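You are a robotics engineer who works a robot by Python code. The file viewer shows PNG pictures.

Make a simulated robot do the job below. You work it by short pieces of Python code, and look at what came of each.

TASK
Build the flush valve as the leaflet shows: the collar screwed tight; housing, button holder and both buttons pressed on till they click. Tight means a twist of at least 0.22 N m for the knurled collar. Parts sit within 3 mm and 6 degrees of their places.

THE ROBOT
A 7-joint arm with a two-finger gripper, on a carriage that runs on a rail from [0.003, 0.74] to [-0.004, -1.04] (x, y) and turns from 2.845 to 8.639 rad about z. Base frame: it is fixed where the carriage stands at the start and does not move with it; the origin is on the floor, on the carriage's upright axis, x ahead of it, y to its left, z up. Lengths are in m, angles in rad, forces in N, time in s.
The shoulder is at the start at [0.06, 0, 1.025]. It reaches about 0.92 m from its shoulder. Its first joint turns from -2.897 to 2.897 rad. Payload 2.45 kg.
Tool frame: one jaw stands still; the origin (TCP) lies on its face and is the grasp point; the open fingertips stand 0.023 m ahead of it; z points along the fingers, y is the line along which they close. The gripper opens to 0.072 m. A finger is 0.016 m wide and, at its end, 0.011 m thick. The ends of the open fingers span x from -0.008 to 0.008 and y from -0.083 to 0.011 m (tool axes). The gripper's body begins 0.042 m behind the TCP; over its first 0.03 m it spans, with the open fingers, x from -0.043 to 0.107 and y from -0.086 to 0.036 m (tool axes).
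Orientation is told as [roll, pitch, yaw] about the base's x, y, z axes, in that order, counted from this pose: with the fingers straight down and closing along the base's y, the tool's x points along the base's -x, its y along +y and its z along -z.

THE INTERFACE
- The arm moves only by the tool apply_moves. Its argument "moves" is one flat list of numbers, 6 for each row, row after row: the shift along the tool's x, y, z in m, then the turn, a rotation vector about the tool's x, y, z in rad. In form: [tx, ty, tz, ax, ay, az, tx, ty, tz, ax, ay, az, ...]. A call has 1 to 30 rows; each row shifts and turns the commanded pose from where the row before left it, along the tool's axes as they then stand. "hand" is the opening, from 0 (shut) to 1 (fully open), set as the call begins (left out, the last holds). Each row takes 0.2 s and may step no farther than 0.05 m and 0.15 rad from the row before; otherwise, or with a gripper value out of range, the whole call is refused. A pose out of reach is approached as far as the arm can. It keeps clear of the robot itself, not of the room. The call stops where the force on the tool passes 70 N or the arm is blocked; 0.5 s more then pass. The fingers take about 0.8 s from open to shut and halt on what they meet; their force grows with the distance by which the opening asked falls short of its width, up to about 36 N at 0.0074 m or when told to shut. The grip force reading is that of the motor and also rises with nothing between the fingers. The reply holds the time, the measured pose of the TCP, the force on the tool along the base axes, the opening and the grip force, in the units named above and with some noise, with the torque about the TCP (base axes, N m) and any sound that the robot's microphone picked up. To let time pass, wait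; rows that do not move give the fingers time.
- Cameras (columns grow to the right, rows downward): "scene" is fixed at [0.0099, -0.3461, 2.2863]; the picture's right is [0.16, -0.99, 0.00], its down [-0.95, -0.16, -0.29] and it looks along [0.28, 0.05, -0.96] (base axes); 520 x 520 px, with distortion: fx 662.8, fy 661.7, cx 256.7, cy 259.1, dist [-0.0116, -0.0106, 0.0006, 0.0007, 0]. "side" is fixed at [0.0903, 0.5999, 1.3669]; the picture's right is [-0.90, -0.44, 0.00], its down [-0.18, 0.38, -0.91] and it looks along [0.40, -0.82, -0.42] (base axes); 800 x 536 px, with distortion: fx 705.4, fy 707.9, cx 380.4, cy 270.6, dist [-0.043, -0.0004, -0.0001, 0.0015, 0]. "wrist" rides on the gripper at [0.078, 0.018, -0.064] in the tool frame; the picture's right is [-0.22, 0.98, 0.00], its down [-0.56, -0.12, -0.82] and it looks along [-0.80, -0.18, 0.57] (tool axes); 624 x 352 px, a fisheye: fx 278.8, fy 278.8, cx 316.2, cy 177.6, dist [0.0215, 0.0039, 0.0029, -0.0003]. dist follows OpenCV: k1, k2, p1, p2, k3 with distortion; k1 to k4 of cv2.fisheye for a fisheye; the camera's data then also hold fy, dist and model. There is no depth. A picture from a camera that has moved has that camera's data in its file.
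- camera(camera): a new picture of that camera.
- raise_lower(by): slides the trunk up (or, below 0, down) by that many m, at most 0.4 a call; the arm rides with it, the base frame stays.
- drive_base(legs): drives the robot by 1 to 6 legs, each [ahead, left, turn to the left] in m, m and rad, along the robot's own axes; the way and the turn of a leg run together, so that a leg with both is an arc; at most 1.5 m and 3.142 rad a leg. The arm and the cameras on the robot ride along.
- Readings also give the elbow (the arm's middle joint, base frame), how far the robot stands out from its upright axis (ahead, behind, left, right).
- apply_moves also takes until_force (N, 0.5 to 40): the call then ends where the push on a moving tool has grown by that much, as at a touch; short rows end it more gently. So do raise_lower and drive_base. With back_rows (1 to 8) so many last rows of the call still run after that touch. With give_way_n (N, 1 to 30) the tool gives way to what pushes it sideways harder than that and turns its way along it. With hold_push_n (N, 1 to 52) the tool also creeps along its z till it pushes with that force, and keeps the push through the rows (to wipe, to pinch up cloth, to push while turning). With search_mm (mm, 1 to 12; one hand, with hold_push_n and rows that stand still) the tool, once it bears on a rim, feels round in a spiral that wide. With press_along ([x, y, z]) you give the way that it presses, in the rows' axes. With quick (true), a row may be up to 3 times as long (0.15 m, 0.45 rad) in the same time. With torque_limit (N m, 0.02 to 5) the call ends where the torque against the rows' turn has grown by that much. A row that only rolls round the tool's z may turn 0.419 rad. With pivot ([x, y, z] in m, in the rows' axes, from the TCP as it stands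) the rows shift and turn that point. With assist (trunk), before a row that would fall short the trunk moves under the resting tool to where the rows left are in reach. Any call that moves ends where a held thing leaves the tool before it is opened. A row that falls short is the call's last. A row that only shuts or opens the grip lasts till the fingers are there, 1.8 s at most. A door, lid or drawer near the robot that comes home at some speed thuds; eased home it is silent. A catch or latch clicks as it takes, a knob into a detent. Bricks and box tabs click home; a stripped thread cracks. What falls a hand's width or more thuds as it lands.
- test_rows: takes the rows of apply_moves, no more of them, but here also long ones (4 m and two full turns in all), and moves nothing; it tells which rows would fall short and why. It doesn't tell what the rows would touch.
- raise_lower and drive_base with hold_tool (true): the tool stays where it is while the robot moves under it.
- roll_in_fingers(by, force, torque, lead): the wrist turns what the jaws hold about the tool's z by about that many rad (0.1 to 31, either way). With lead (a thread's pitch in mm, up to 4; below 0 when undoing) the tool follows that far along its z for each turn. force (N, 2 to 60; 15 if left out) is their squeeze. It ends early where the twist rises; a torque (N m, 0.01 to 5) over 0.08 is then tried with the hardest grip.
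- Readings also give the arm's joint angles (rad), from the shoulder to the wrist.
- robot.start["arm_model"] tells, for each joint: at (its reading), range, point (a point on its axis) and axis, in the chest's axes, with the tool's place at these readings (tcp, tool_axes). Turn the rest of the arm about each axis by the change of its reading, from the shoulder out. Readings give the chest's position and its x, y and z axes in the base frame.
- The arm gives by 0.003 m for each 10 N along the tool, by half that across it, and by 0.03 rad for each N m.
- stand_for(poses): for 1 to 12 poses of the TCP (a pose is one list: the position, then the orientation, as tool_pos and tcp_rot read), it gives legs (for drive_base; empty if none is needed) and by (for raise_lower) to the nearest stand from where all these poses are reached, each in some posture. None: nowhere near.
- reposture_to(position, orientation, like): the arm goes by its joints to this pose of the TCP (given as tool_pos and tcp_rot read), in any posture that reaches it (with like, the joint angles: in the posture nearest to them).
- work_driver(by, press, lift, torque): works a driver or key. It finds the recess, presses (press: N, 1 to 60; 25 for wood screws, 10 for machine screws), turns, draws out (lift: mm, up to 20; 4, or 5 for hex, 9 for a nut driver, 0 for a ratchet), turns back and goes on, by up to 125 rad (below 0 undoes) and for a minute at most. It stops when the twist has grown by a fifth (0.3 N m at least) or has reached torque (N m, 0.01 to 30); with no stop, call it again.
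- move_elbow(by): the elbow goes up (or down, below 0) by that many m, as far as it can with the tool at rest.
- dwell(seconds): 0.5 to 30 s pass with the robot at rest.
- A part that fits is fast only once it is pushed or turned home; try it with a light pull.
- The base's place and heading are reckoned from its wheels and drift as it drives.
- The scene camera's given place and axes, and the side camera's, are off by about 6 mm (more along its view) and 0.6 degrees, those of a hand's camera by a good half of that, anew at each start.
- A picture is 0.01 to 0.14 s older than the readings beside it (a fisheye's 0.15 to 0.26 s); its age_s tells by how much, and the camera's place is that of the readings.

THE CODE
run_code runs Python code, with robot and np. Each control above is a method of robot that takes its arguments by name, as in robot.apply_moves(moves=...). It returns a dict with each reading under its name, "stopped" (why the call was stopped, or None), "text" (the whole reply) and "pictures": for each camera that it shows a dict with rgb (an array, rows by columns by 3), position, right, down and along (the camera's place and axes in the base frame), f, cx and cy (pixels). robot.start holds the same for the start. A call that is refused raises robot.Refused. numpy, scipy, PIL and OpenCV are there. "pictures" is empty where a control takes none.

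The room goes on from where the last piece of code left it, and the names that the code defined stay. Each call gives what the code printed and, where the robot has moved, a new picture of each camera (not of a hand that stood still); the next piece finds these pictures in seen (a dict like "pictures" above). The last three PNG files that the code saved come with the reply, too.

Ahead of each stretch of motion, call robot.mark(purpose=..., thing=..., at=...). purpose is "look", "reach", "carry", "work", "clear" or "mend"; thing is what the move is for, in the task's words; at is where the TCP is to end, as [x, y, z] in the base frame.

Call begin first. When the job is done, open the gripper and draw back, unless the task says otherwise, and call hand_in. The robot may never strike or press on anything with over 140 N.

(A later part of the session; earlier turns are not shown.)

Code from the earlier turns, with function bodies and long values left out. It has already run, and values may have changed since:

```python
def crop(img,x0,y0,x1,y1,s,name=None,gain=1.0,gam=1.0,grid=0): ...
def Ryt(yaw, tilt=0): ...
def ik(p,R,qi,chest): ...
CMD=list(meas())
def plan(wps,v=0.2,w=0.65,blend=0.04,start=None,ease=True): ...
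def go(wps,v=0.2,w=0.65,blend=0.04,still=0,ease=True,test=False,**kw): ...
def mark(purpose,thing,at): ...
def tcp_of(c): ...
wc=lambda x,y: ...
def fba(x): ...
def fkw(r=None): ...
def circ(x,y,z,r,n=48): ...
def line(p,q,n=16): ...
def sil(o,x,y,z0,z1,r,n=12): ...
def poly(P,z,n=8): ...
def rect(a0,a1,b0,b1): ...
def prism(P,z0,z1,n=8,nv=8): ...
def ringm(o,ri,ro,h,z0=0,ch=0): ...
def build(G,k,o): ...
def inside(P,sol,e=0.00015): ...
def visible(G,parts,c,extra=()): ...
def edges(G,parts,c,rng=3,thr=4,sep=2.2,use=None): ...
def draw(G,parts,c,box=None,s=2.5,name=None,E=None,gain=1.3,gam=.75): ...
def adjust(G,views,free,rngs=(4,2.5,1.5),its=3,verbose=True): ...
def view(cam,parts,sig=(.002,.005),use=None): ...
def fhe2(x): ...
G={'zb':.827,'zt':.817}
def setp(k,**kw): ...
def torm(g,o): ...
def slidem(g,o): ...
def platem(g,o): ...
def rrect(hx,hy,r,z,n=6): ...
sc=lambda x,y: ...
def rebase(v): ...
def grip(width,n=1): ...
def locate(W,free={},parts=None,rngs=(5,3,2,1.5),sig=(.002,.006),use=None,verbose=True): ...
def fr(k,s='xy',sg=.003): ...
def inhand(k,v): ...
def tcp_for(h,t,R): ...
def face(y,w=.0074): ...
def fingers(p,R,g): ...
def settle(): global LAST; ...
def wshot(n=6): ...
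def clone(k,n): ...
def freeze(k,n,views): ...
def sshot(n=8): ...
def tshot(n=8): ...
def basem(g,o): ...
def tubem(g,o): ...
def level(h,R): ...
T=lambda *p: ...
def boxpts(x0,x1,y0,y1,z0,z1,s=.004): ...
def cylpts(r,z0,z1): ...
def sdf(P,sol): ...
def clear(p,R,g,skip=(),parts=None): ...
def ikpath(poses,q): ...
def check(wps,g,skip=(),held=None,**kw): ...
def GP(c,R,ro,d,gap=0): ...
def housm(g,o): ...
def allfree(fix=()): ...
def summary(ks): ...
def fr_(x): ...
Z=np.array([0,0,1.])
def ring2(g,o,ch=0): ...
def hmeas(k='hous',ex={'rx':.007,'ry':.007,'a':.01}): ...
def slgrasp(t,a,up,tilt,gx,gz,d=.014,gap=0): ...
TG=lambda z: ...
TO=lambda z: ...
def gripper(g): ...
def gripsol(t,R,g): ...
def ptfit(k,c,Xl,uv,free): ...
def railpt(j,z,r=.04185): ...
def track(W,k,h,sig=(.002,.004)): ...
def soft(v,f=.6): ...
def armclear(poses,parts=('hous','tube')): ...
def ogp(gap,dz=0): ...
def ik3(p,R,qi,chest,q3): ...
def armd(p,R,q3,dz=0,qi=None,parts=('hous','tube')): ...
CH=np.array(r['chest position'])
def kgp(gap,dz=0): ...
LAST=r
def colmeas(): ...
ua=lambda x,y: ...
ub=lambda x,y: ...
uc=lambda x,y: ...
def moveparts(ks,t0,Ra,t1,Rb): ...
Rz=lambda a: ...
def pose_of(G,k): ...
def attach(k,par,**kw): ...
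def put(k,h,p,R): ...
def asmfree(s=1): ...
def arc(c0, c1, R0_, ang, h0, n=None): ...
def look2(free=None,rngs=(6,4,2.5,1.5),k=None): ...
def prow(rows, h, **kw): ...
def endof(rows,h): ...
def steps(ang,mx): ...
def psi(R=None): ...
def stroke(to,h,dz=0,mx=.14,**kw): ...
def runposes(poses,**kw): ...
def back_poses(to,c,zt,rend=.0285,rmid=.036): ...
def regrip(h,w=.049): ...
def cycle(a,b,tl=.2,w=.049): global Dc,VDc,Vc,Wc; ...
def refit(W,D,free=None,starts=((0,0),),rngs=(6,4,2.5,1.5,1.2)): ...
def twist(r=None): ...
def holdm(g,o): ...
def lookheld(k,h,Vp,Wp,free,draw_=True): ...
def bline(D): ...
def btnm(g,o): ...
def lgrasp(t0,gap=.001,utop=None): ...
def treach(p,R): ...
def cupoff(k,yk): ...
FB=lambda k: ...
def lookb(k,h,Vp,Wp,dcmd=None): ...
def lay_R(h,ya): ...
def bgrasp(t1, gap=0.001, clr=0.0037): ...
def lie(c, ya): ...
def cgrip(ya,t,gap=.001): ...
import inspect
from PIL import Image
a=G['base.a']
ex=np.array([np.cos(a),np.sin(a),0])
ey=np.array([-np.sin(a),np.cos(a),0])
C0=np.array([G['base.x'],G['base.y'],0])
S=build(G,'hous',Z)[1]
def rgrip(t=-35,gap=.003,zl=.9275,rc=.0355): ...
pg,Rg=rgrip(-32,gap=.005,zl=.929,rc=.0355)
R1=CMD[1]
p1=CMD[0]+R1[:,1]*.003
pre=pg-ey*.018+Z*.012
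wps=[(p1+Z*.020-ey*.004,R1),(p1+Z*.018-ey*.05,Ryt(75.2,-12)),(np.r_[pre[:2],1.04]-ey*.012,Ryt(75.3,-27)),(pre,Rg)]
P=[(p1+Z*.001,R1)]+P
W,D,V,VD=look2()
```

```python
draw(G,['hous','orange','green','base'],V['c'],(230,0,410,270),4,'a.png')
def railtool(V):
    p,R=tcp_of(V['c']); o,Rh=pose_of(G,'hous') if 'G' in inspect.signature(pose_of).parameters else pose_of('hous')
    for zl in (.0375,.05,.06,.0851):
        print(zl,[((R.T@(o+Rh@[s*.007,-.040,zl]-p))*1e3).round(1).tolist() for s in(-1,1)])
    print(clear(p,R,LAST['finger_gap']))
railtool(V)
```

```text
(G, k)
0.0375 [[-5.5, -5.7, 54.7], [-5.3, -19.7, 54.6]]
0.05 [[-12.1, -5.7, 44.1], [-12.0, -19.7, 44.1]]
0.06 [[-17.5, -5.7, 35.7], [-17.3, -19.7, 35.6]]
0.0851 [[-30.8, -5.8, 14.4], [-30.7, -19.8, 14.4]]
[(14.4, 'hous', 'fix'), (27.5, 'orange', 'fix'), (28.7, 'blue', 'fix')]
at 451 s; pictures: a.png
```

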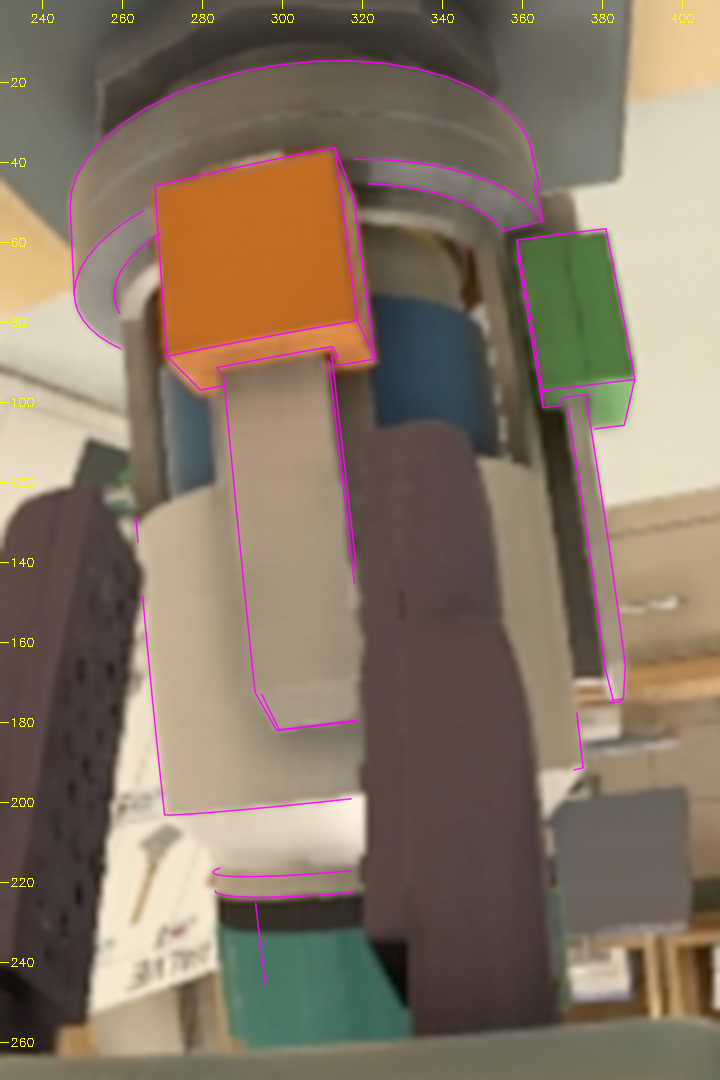

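```python
pv,Rv=tcp_of(V['c']); off=pv-CMD[0]
pg,Rg=rgrip(-32,gap=.0017,zl=.928,rc=.0352)
print(clear(pg,Rv,.027))
mark('mend','housing',pg)
r=go([(pg-off,CMD[1])],v=.04)
W,D,V,VD=look2(); railtool(V)
draw(G,['hous','orange','green','base'],V['c'],(220,0,410,270),4,'a.png');
```

```text
[(1.2, 'hous', 'fix'), (8.4, 'orange', 'fix'), (8.8, 'blue', 'fix')]
tool_pos: [0.4423, -0.3287, 0.952] | tcp_rot: [0.003, -0.553, 1.309] | wrist_force: [0.4, 0.2, 1.2] | moment: [-0.02, -0.03, -0.02] | finger_gap: 0.0274 | grasp_force: 0.0 | joint angles: [0.293, 0.412, 0.138, 2.304, 0.785, 0.714, -2.529] | joints allow a turn about the tool's z of: [6.283, -2.443] | chest position: [-0.0028, -0.3531, 1.0286]
   meas-cmd mm [-0.2 -0.1 -0.8] deg [-0.27  0.22 -0.18]
base.x 463.2(0.2); base.y -279.5(0.3); base.a -255.3(4.2); hous.x 462.7(0.3); hous.y -279.7(0.4); hous.z 882.4(0.2); hous.a -265.5(4.0); hous.rx -4.5(3.9); hous.ry 8.7(2.3); tube.x 463.3(1.7); tube.y -279.4(1.9); tube.z 887.2(2.0); tube.rx -3.3(18.9); tube.ry -5.9(13.4); collar.z 111.9(0.6)
  view 0 [ 0.3 -0.8 -0.2  8.1 -2.   0. ] sd [0.6 0.4 0.4 2.  1.  2.9] (311, 0.3)
  view 1 [-0.   0.   0.  -0.   0.1  0. ] sd [0.2 0.2 0.2 0.2 0.3 0.2] (428, 0.13)
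vis-cmd [ 0.  -0.8 -0.1] [ 0.22  0.2  -0.12]
0.0375 [[5.9, 0.1, 34.7], [6.0, -13.9, 34.6]]
0.05 [[-0.9, 0.1, 24.1], [-0.8, -13.9, 24.1]]
0.06 [[-6.2, 0.1, 15.7], [-6.1, -13.9, 15.7]]
0.0851 [[-19.7, -0.0, -5.5], [-19.6, -14.0, -5.5]]
[(-0.1, 'hous', 'fix'), (8.0, 'blue', 'fix'), (9.3, 'orange', 'fix')]
at 453 s; pictures: scene, wrist, side, a.png
```

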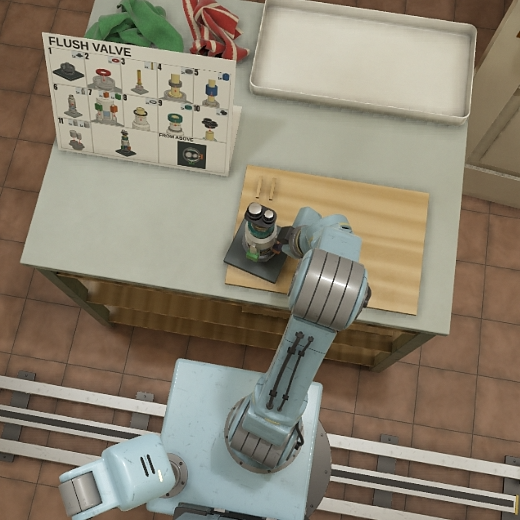

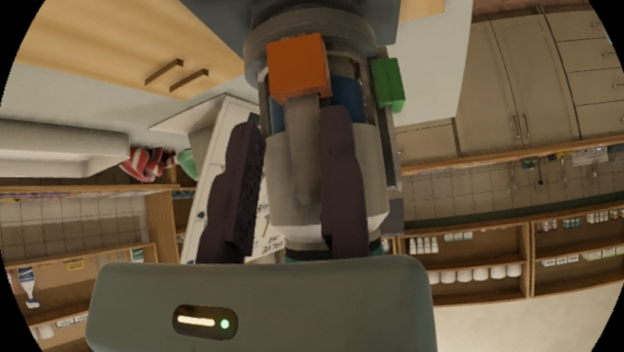

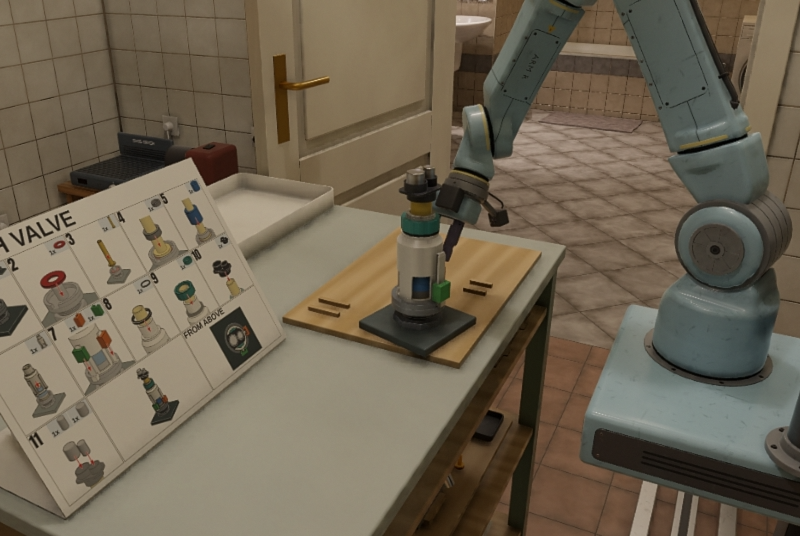

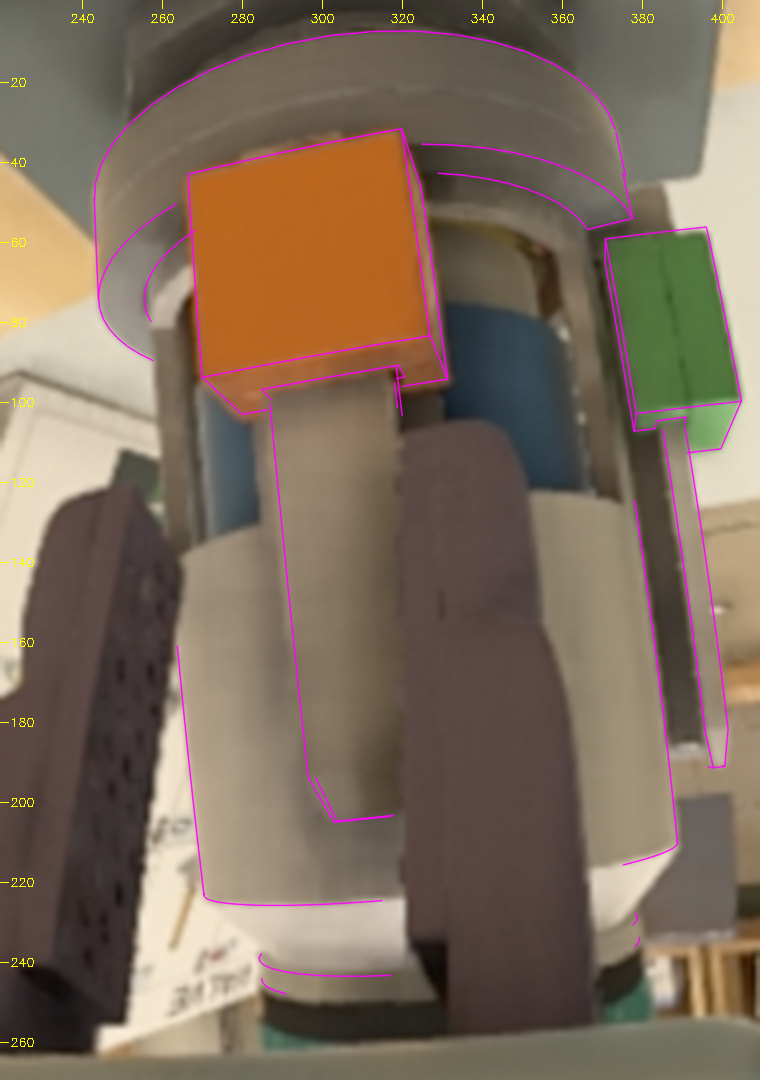

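```python
mark('mend','housing',CMD[0])
r=grip(.009)
pseat=CMD[0].copy()
mark('mend','housing',CMD[0]+Z*.012)
r=go([(CMD[0]+Z*.012,CMD[1])],v=.012,until_force=5,still=2)
G0=dict(G)
D=sshot(); W=wshot()
crop(D['rgbf'],380,160,470,335,6,'a.png',gain=1.4,grid=10); crop(W['rgbf'],220,0,410,270,4,'b.png',gain=1.4,grid=20); print(bline(D))
```

```text
tool_pos: [0.4431, -0.3288, 0.9522] | tcp_rot: [0.002, -0.553, 1.317] | wrist_force: [1.2, -0.4, 0.0] | mean force: [0.4, -0.11, 0.11] | moment: [0.02, 0.06, -0.01] | finger_gap: 0.0134 | grasp_force: 21.1 | joint angles: [0.295, 0.412, 0.138, 2.3, 0.78, 0.717, -2.531] | joints allow a turn about the tool's z of: [6.283, -2.443] | chest position: [-0.0026, -0.3532, 1.0286] | heard: snap
   meas-cmd mm [ 0.6 -0.2 -0.6] deg [-0.28  0.17  0.24]
STOPPED stopped in row 4: the force on the tool changed by as much as was asked; the commanded pose now lies on the row's line, as far along as the tool got
tool_pos: [0.443, -0.3297, 0.9539] | tcp_rot: [-0.001, -0.557, 1.315] | wrist_force: [0.8, -0.1, 1.9] | moment: [0.09, -0.09, -0.01] | finger_gap: 0.0134 | grasp_force: 21.5 | joint angles: [0.298, 0.41, 0.141, 2.304, 0.784, 0.719, -2.536] | joints allow a turn about the tool's z of: [6.283, -2.443] | chest position: [-0.0029, -0.3531, 1.0287] | heard: pop | stopped in row 4: the force on the tool changed by as much as was asked; the commanded pose now lies on the row's line, as far along as the tool got
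   meas-cmd mm [0. 0. 0.] deg [-0.1  -0.03  0.04]
291.12249608763693
at 456 s; pictures: scene, wrist, side, a.png, b.png
```

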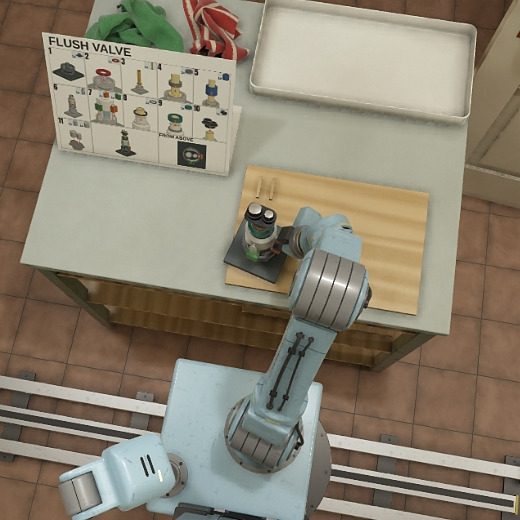

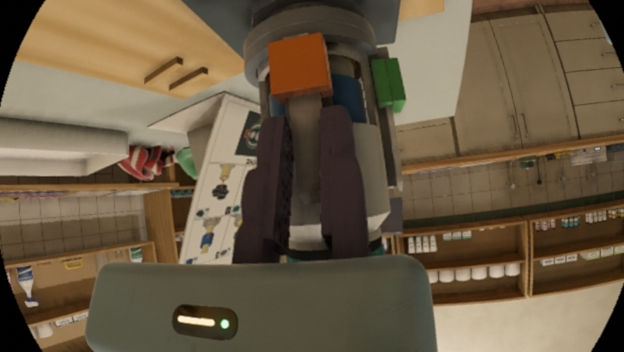

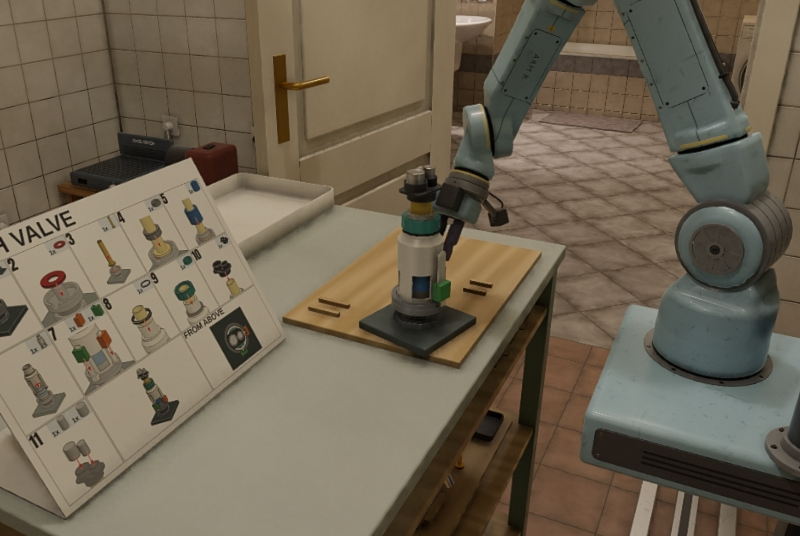

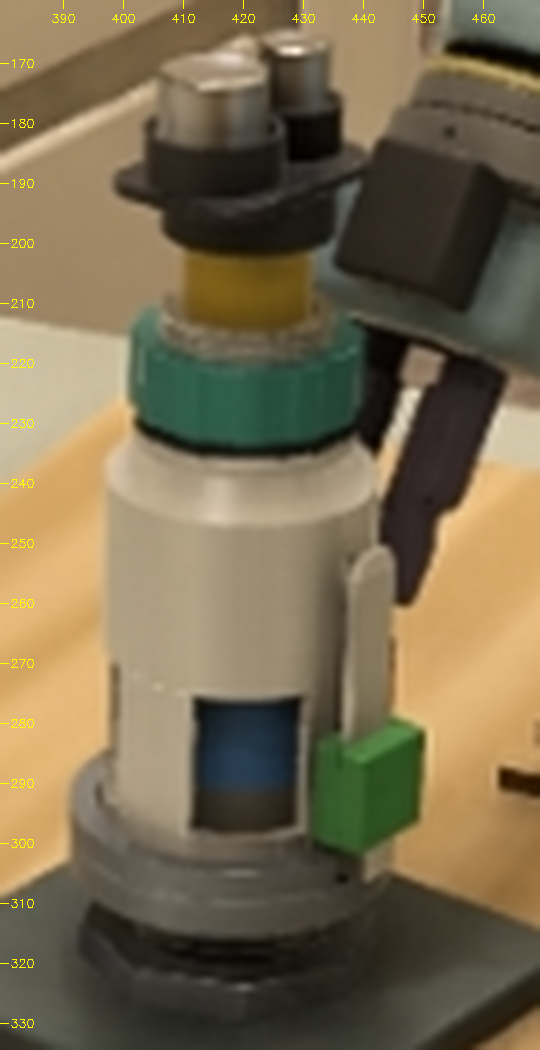

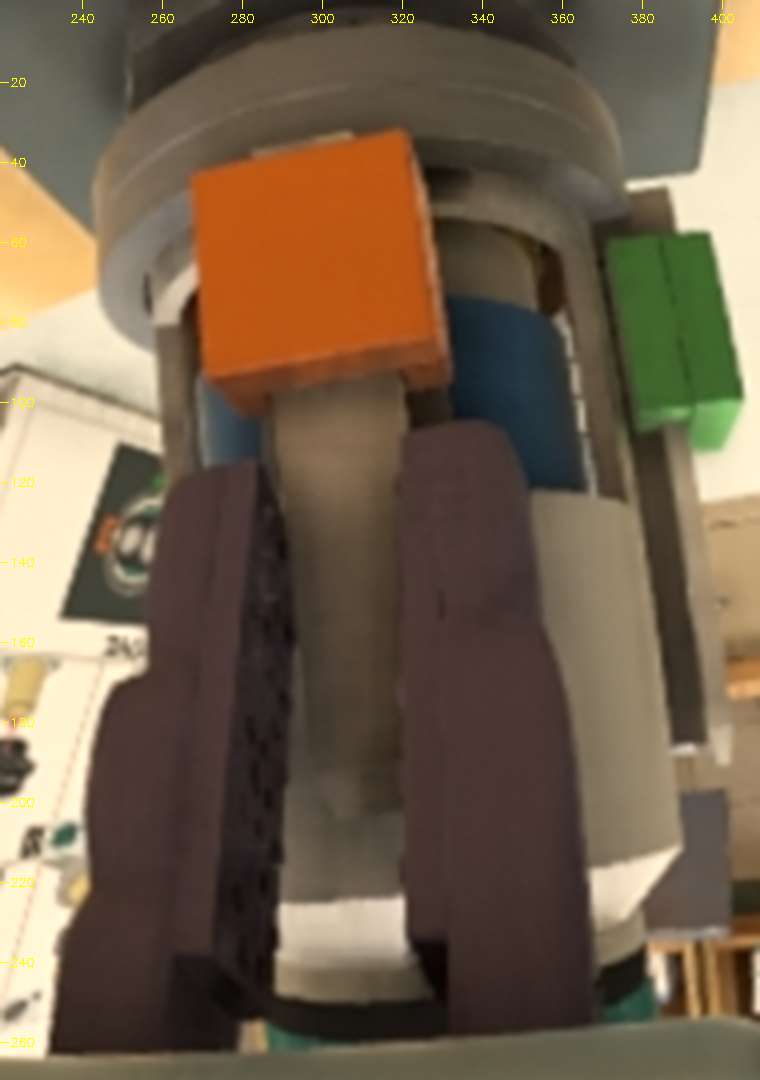

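```python
mark('mend','housing',CMD[0]+Z*.0112)
r=go([(CMD[0]+Z*.0112,CMD[1])],v=.02)
for k,v in dict(z=.8827+.012).items(): G['hous.'+k]=v
W,D,V,VD=look2({**fr('base','xya',.001),**fr('hous','xyzauv',.004)}); railtool(V)
print(bline(D))
draw(G,['hous','orange','green','base'],V['c'],(220,0,410,270),4,'a.png');draw(G,['hous','collar','green','base','tube','holder'],VD['c'],(380,160,470,335),6,'b.png');
```

```text
tool_pos: [0.4419, -0.3298, 0.9626] | tcp_rot: [0.001, -0.551, 1.314] | wrist_force: [0.5, -0.7, -1.5] | moment: [-0.08, 0.0, 0.0] | finger_gap: 0.0134 | grasp_force: 21.7 | joint angles: [0.288, 0.384, 0.129, 2.293, 0.738, 0.747, -2.494] | joints allow a turn about the tool's z of: [6.283, -2.443] | chest position: [-0.0028, -0.3531, 1.0286]
   meas-cmd mm [-1.1 -0.1 -2.5] deg [-0.4   0.16  0.04]
base.x 463.2(0.2); base.y -279.4(0.3); base.a -259.4(4.7); hous.x 462.8(0.3); hous.y -281.1(0.5); hous.z 894.3(0.2); hous.a -274.2(5.2); hous.rx -9.8(3.7); hous.ry -0.6(2.3)
  view 0 [ 1.3  0.2  0.2  8.4 -1.6  2.7] sd [0.5 0.4 0.4 1.9 1.  2.9] (255, 0.25)
  view 1 [-0.   0.   0.  -0.   0.1  0. ] sd [0.2 0.2 0.2 0.2 0.3 0.2] (415, 0.13)
vis-cmd [-0.   0.3 -1.4] [0.08 0.07 0.2 ]
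0.0375 [[6.4, 0.8, 33.3], [6.6, -13.2, 33.1]]
0.05 [[-0.3, 0.9, 22.8], [-0.1, -13.1, 22.6]]
0.06 [[-5.7, 0.9, 14.3], [-5.5, -13.1, 14.1]]
0.0851 [[-19.3, 1.1, -6.8], [-19.0, -12.9, -7.0]]
[(-1.0, 'hous', 'fix'), (7.8, 'blue', 'mov'), (8.3, 'orange', 'mov')]
291.0942453060229
at 458 s; pictures: scene, wrist, side, a.png, b.png
```

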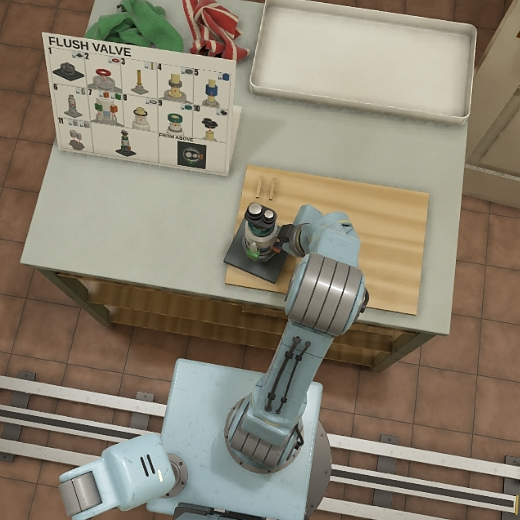

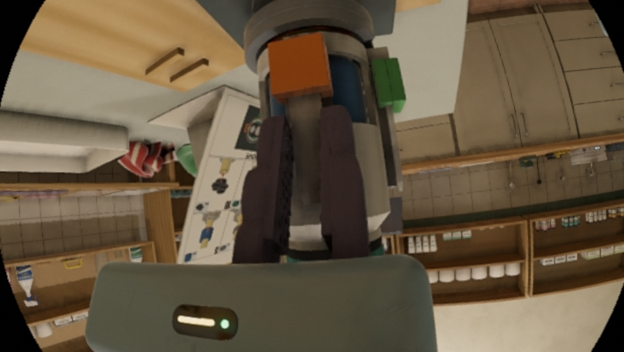

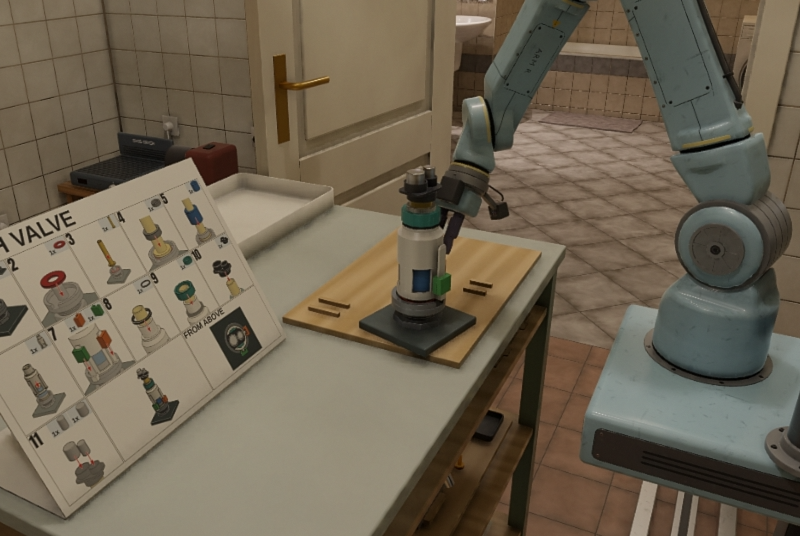

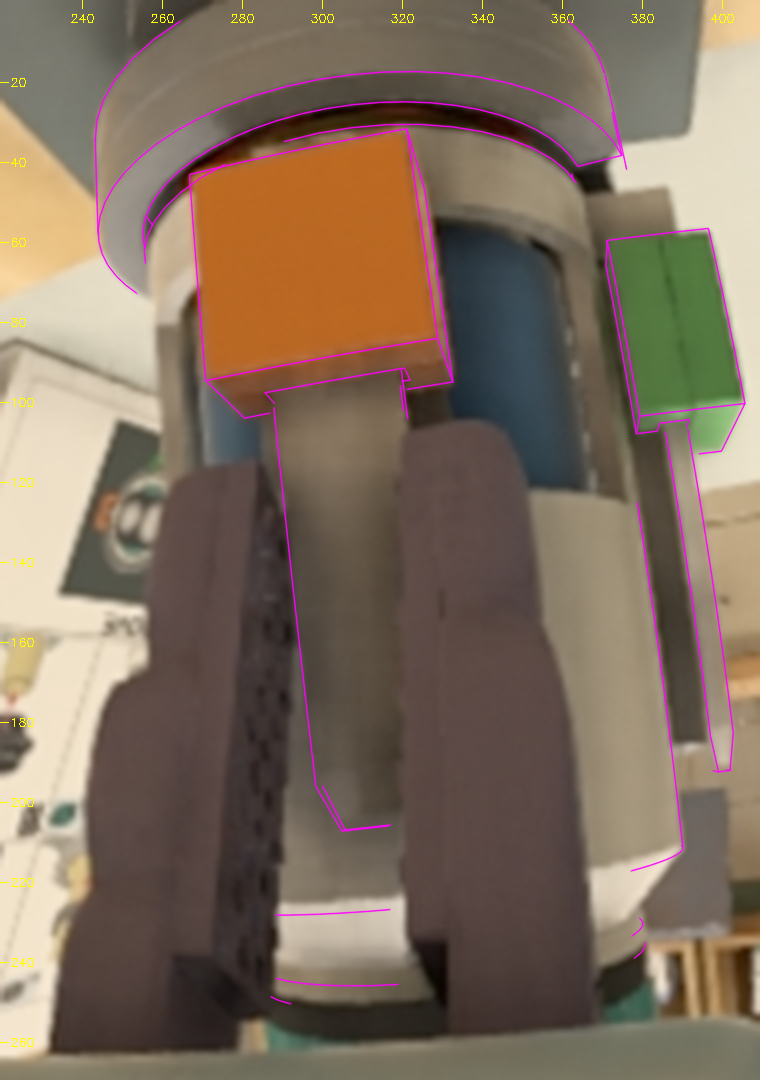

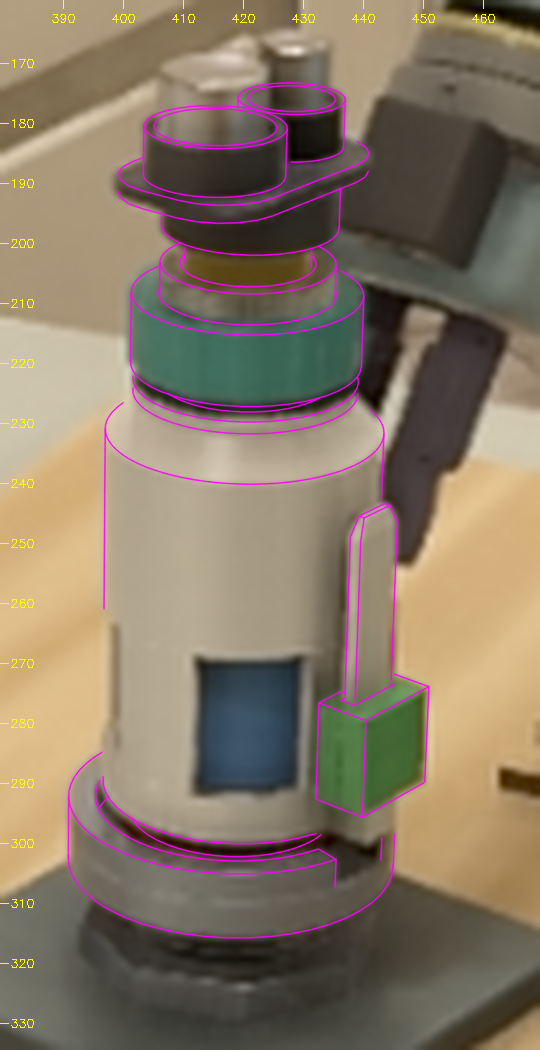

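```python
ps=np.array([.4429,-.3285,.9526]); Rk=CMD[1]
mark('mend','housing',ps)
P=[(ps+Z*h,Rk) for h in (.0102,.008,.0058,.0038,.0024,.0014,.0006,0)]
r=runposes(P,until_force=3.5)
G['hous.z']=.8827
W,D,V,VD=look2({**fr('base','xya',.001),**fr('hous','xyzauv',.004)}); railtool(V)
print(bline(D),CMD[0])
draw(G,['hous','orange','green','base'],V['c'],(220,0,410,270),4,'a.png');draw(G,['hous','collar','green','base','tube','holder'],VD['c'],(380,160,470,335),6,'b.png');
```

```text
STOPPED
tool_pos: [0.4425, -0.3288, 0.9536] | tcp_rot: [-0.001, -0.556, 1.314] | wrist_force: [0.5, -0.6, 1.3] | moment: [0.05, -0.05, -0.04] | finger_gap: 0.0134 | grasp_force: 21.2 | joint angles: [0.298, 0.408, 0.143, 2.302, 0.78, 0.717, -2.529] | joints allow a turn about the tool's z of: [6.283, -2.443] | chest position: [-0.0028, -0.3531, 1.0286] | stopped in row 8: the force on the tool changed by as much as was asked; the commanded pose now lies on the row's line, as far along as the tool got
   meas-cmd mm [0. 0. 0.] deg [0. 0. 0.]
base.x 463.3(0.2); base.y -279.4(0.3); base.a -256.9(4.2); hous.x 462.6(0.2); hous.y -278.9(0.4); hous.z 883.6(0.1); hous.a -264.8(3.7); hous.rx -0.7(3.8); hous.ry 1.9(2.3)
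  view 0 [ 0.3 -0.5 -0.4  7.1  1.1  1.7] sd [0.5 0.4 0.4 1.9 0.9 2.7] (290, 0.25)
  view 1 [-0.   0.  -0.  -0.   0.1  0. ] sd [0.2 0.2 0.2 0.2 0.3 0.2] (429, 0.12)
vis-cmd [ 0.1 -0.3  0.2] [0.41 0.06 0.1 ]
0.0375 [[5.8, 0.6, 34.9], [5.9, -13.4, 34.8]]
0.05 [[-0.9, 0.6, 24.3], [-0.8, -13.4, 24.3]]
0.06 [[-6.2, 0.7, 15.9], [-6.1, -13.3, 15.8]]
0.0851 [[-19.6, 0.7, -5.3], [-19.5, -13.3, -5.4]]
[(-0.7, 'hous', 'fix'), (7.5, 'blue', 'mov'), (9.5, 'orange', 'mov')]
291.1476709996905 [ 0.4425 -0.3288  0.9536]
at 461 s; pictures: scene, wrist, side, a.png, b.png
```

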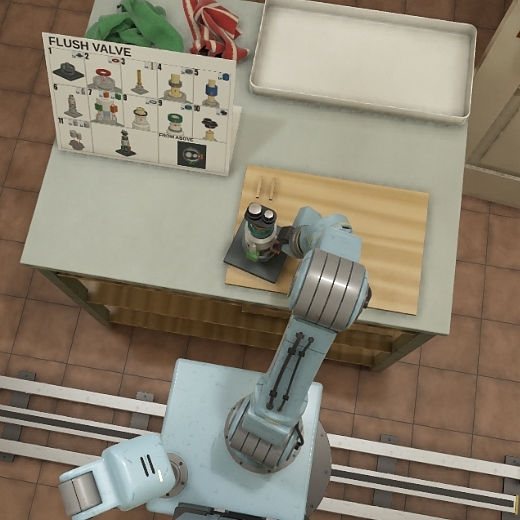

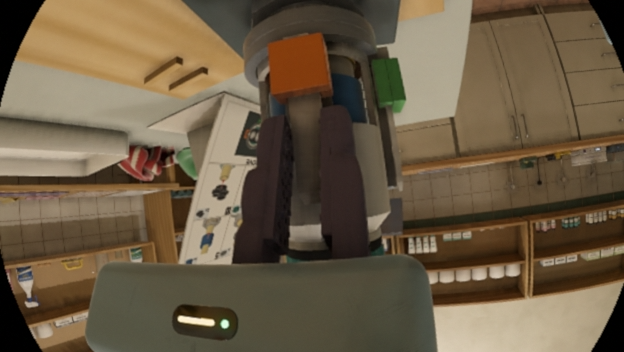

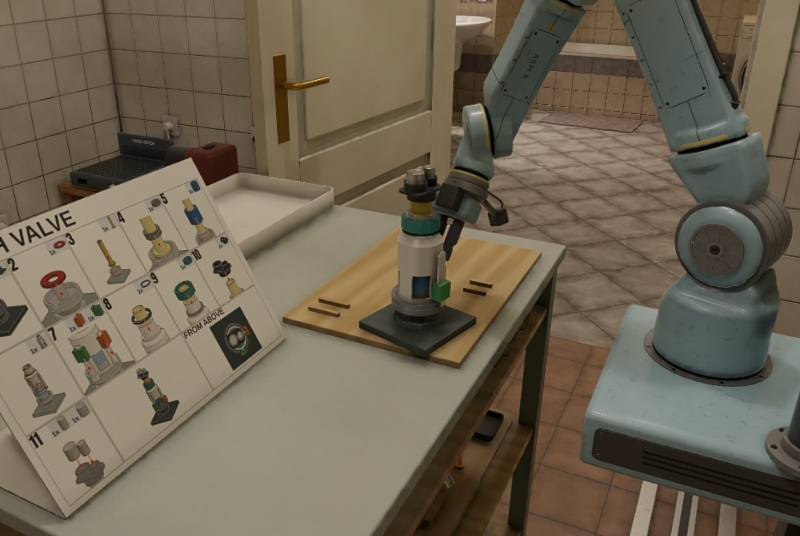

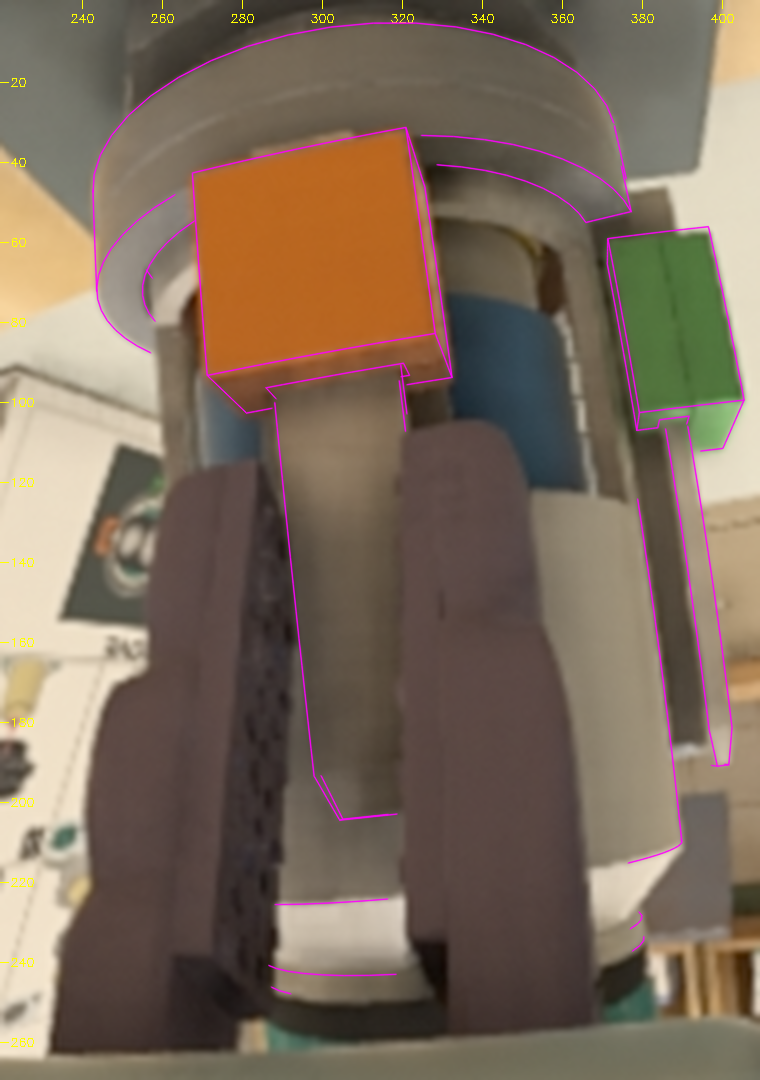

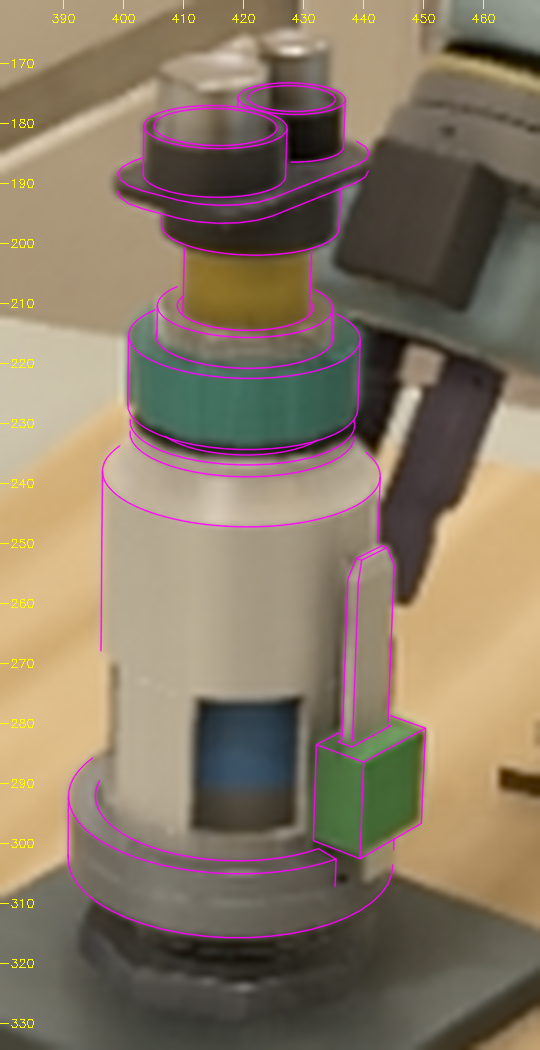

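```python
mark('mend','housing',CMD[0]-Z*.0015)
for i,d in enumerate((.0014,.0007,.0007,.0007,.0007)):
    n=int(round(d/.00047)); p0=CMD[0].copy()
    r=runposes([(p0-Z*d*(j+1)/n,CMD[1]) for j in range(n)])
    if 'heard' in r['text'] or r['stopped']: break
W,D,V,VD=look2({**fr('base','xya',.001),**fr('hous','xyzauv',.004)})
print(bline(D),CMD[0])
```

```text
tool_pos: [0.4425, -0.3289, 0.9534] | tcp_rot: [-0.001, -0.556, 1.314] | wrist_force: [0.9, -0.4, 2.6] | moment: [0.11, -0.08, -0.01] | finger_gap: 0.0134 | grasp_force: 21.2 | joint angles: [0.298, 0.41, 0.143, 2.302, 0.782, 0.717, -2.531] | joints allow a turn about the tool's z of: [6.283, -2.443] | chest position: [-0.0029, -0.3531, 1.0287]
   meas-cmd mm [ 0.  -0.1  1.2] deg [0. 0. 0.]
tool_pos: [0.4416, -0.3301, 0.9527] | tcp_rot: [0.001, -0.556, 1.314] | wrist_force: [1.4, 0.9, 2.0] | moment: [0.13, 0.01, 0.02] | finger_gap: 0.0134 | grasp_force: 20.9 | joint angles: [0.3, 0.414, 0.143, 2.302, 0.782, 0.716, -2.532] | joints allow a turn about the tool's z of: [6.283, -2.443] | chest position: [-0.0026, -0.3531, 1.0287] | heard: snap
   meas-cmd mm [-0.9 -1.3  1.2] deg [0.02 0.09 0.06]
base.x 463.3(0.2); base.y -279.4(0.3); base.a -256.0(4.3); hous.x 462.9(0.3); hous.y -279.5(0.4); hous.z 882.6(0.2); hous.a -264.0(3.8); hous.rx -4.5(3.7); hous.ry 4.2(2.3)
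  view 0 [ 1.5  0.3 -0.7  8.4 -0.5  0.9] sd [0.5 0.4 0.4 1.9 1.  2.9] (305, 0.26)
  view 1 [-0.  0.  0. -0.  0.  0.] sd [0.2 0.2 0.2 0.2 0.3 0.2] (426, 0.13)
vis-cmd [ 0.6 -0.9  1.3] [0.51 0.06 0.11]
291.156259817782 [ 0.4425 -0.3288  0.9515]
at 462 s; pictures: scene, wrist, side
```

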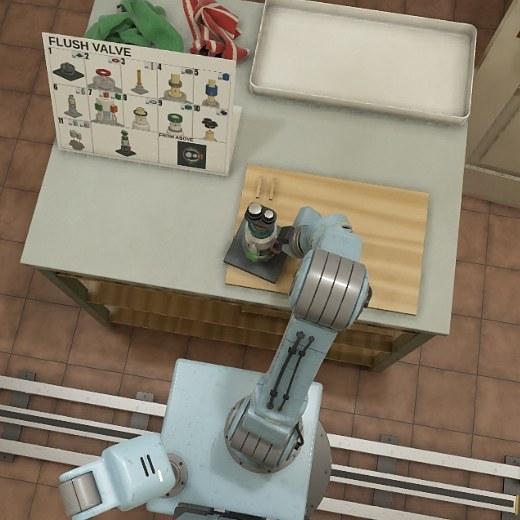

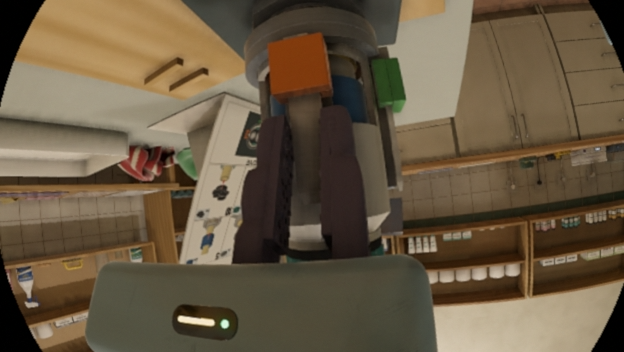

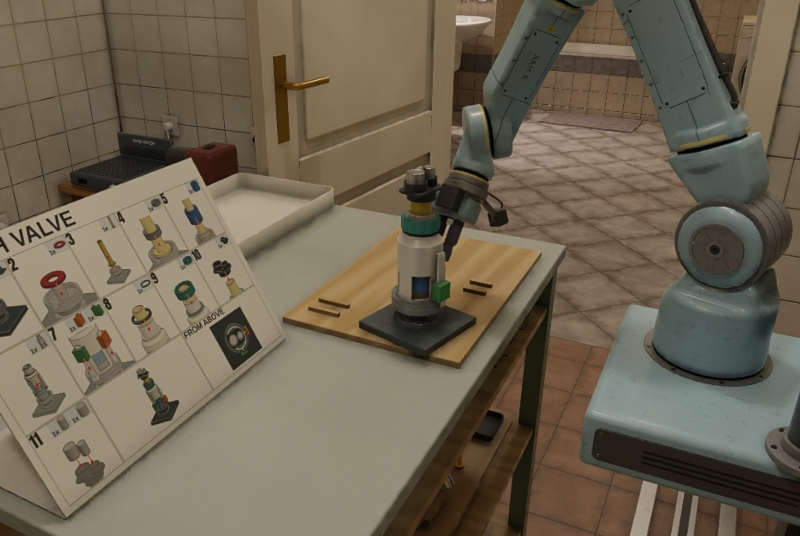

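```python
p0=CMD[0].copy(); mark('work','housing',p0+Z*.0017)
r=runposes([(p0+Z*h,CMD[1]) for h in (.0006,.0012,.0017,.0017,.0017,.0017)])
W,D,V,VD=look2({**fr('base','xya',.001),**fr('hous','xyzauv',.004)})
```

```text
tool_pos: [0.4416, -0.3301, 0.9527] | tcp_rot: [0.001, -0.553, 1.313] | wrist_force: [0.1, -3.8, -2.7] | mean force: [0.3, -2.82, -3.26] | moment: [0.02, -0.07, 0.01] | finger_gap: 0.0134 | grasp_force: 21.5 | joint angles: [0.298, 0.412, 0.143, 2.302, 0.78, 0.714, -2.529] | joints allow a turn about the tool's z of: [6.283, -2.443] | chest position: [-0.0026, -0.3533, 1.0286]
   meas-cmd mm [-0.9 -1.3 -0.5] deg [-0.14  0.14  0.  ]
base.x 463.3(0.2); base.y -279.4(0.3); base.a -256.0(4.3); hous.x 462.8(0.2); hous.y -279.7(0.4); hous.z 882.6(0.2); hous.a -265.7(3.8); hous.rx -6.3(3.7); hous.ry 4.9(2.2)
  view 0 [ 1.5  0.2 -0.7  9.5 -0.4  1.2] sd [0.5 0.4 0.4 2.  1.  2.9] (303, 0.28)
  view 1 [-0.  0.  0. -0.  0.  0.] sd [0.2 0.2 0.2 0.2 0.3 0.2] (432, 0.13)
vis-cmd [ 0.5 -0.9 -0.3] [0.41 0.12 0.07]
at 464 s; pictures: scene, wrist, side
```

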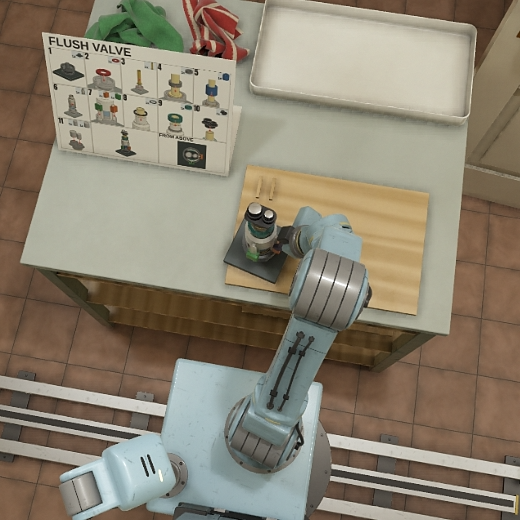

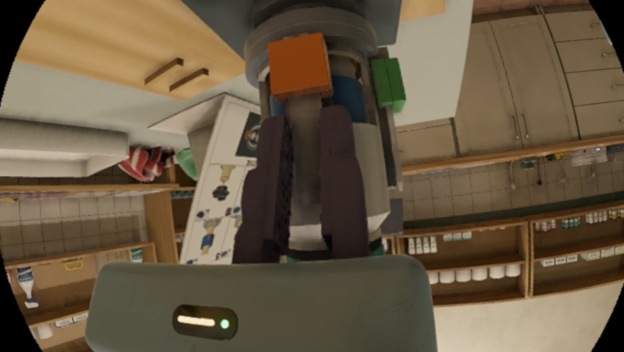

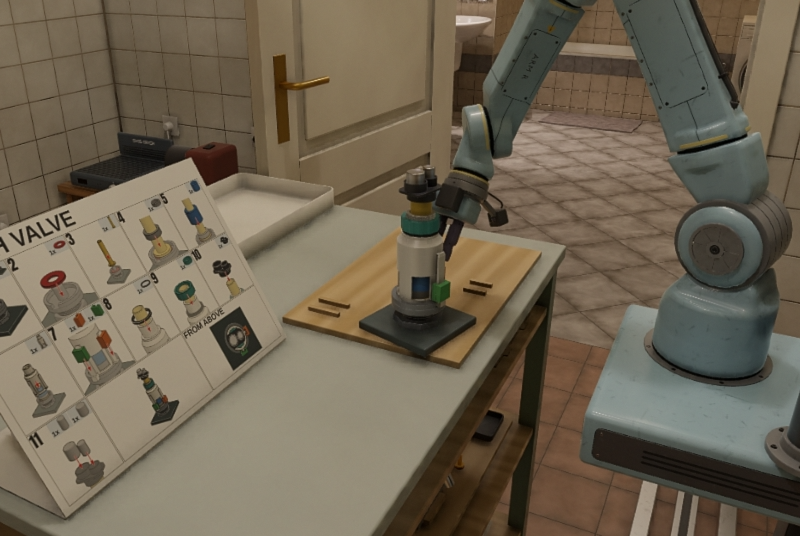

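```python
Rk=CMD[1]; p0=CMD[0]-Z*.0011
pend=p0-ey*.12+Z*.11+Rk[:,1]*.006
mark('clear','housing',pend)
r=runposes([(p0,Rk)],hand=.03/.072)
if 'heard' not in r['text']:
    pa=p0+Rk[:,1]*.0025-ey*.001
    P=[(pa,Rk)]+plan([(p0+Rk[:,1]*.006-ey*.014+Z*.003,Rk),(p0+Rk[:,1]*.006-ey*.06+Z*.03,Rk),(pend,Rk)],v=.15,blend=.015,start=(pa,Rk))
    print([clear(p,R,.03)[0] for p,R in P])
    r=runposes(P,hand=1.0)
W,D,V,VD=look2({**fr('base','xya',.001),**fr('hous','xyzauv',.003),**fr('holder','xyzauv',.004),**fr('tube','xyzuv',.002),'collar.z':.002})
print(bline(D))
T_=tshot(); crop(T_['rgbf'],205,185,310,295,8,'a.png',gain=1.4,grid=10)
crop(D['rgbf'],350,160,490,365,5,'b.png',gain=1.5,gam=.85)
Image.fromarray(W['rgb'][::-1,::-1].copy()).resize((1248,704)).save('c.png')
```

```text
tool_pos: [0.4428, -0.3294, 0.9532] | tcp_rot: [0.001, -0.553, 1.313] | wrist_force: [0.1, -0.4, 0.1] | moment: [-0.01, -0.01, 0.01] | finger_gap: 0.0305 | grasp_force: 0.1 | joint angles: [0.297, 0.412, 0.145, 2.302, 0.782, 0.712, -2.527] | joints allow a turn about the tool's z of: [6.283, -2.443] | chest position: [-0.0028, -0.3531, 1.0287]
   meas-cmd mm [ 0.3 -0.6  1.1] deg [-0.14  0.14  0.  ]
[(2.4, 'hous', 'fix'), (4.2, 'hous', 'fix'), (19.8, 'hous', 'fix'), (43.3, 'hous', 'fix'), (65.1, 'hous', 'fix'), (87.6, 'hous', 'fix'), (111.7, 'collar', 'fix'), (121.4, 'holder', 'fix'), (125.2, 'holder', 'fix')]
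tool_pos: [0.4053, -0.4414, 1.0614] | tcp_rot: [0.001, -0.553, 1.313] | wrist_force: [-0.5, 0.3, 0.5] | moment: [0.0, 0.01, 0.01] | finger_gap: 0.0717 | grasp_force: 0.0 | joint angles: [0.52, 0.194, 0.019, 2.168, 0.298, 1.211, -2.555] | joints allow a turn about the tool's z of: [6.283, -0.524] | chest position: [-0.0027, -0.3531, 1.0286]
   meas-cmd mm [-0.9  1.9 -0.7] deg [-0.14  0.14  0.  ]
base.x 463.2(0.2); base.y -279.3(0.3); base.a -255.4(5.5); hous.x 463.1(0.3); hous.y -278.4(0.6); hous.z 882.5(0.2); hous.a -260.0(5.8); hous.rx 5.3(4.5); hous.ry 1.0(3.0); holder.x 462.6(0.5); holder.y -279.2(0.9); holder.z 1040.8(0.3); holder.a -240.8(18.1); holder.rx 6.6(11.5); holder.ry -13.1(13.1); tube.x 463.2(1.6); tube.y -279.2(1.7); tube.z 887.2(2.0); tube.rx -6.8(12.7); tube.ry -8.2(11.8); collar.z 113.0(0.2)
  view 0 [ 0.9 -1.3 -0.4  6.5  0.6  1. ] sd [0.9 0.8 0.8 2.3 1.3 2.9] (297, 0.18)
  view 1 [-0.  0. -0. -0.  0.  0.] sd [0.2 0.2 0.2 0.2 0.3 0.2] (443, 0.12)
vis-cmd [-0.2  0.6 -0.2] [0.23 0.17 0.06]
291.15366242038215
at 467 s; pictures: scene, wrist, side, a.png, b.png, c.png
```

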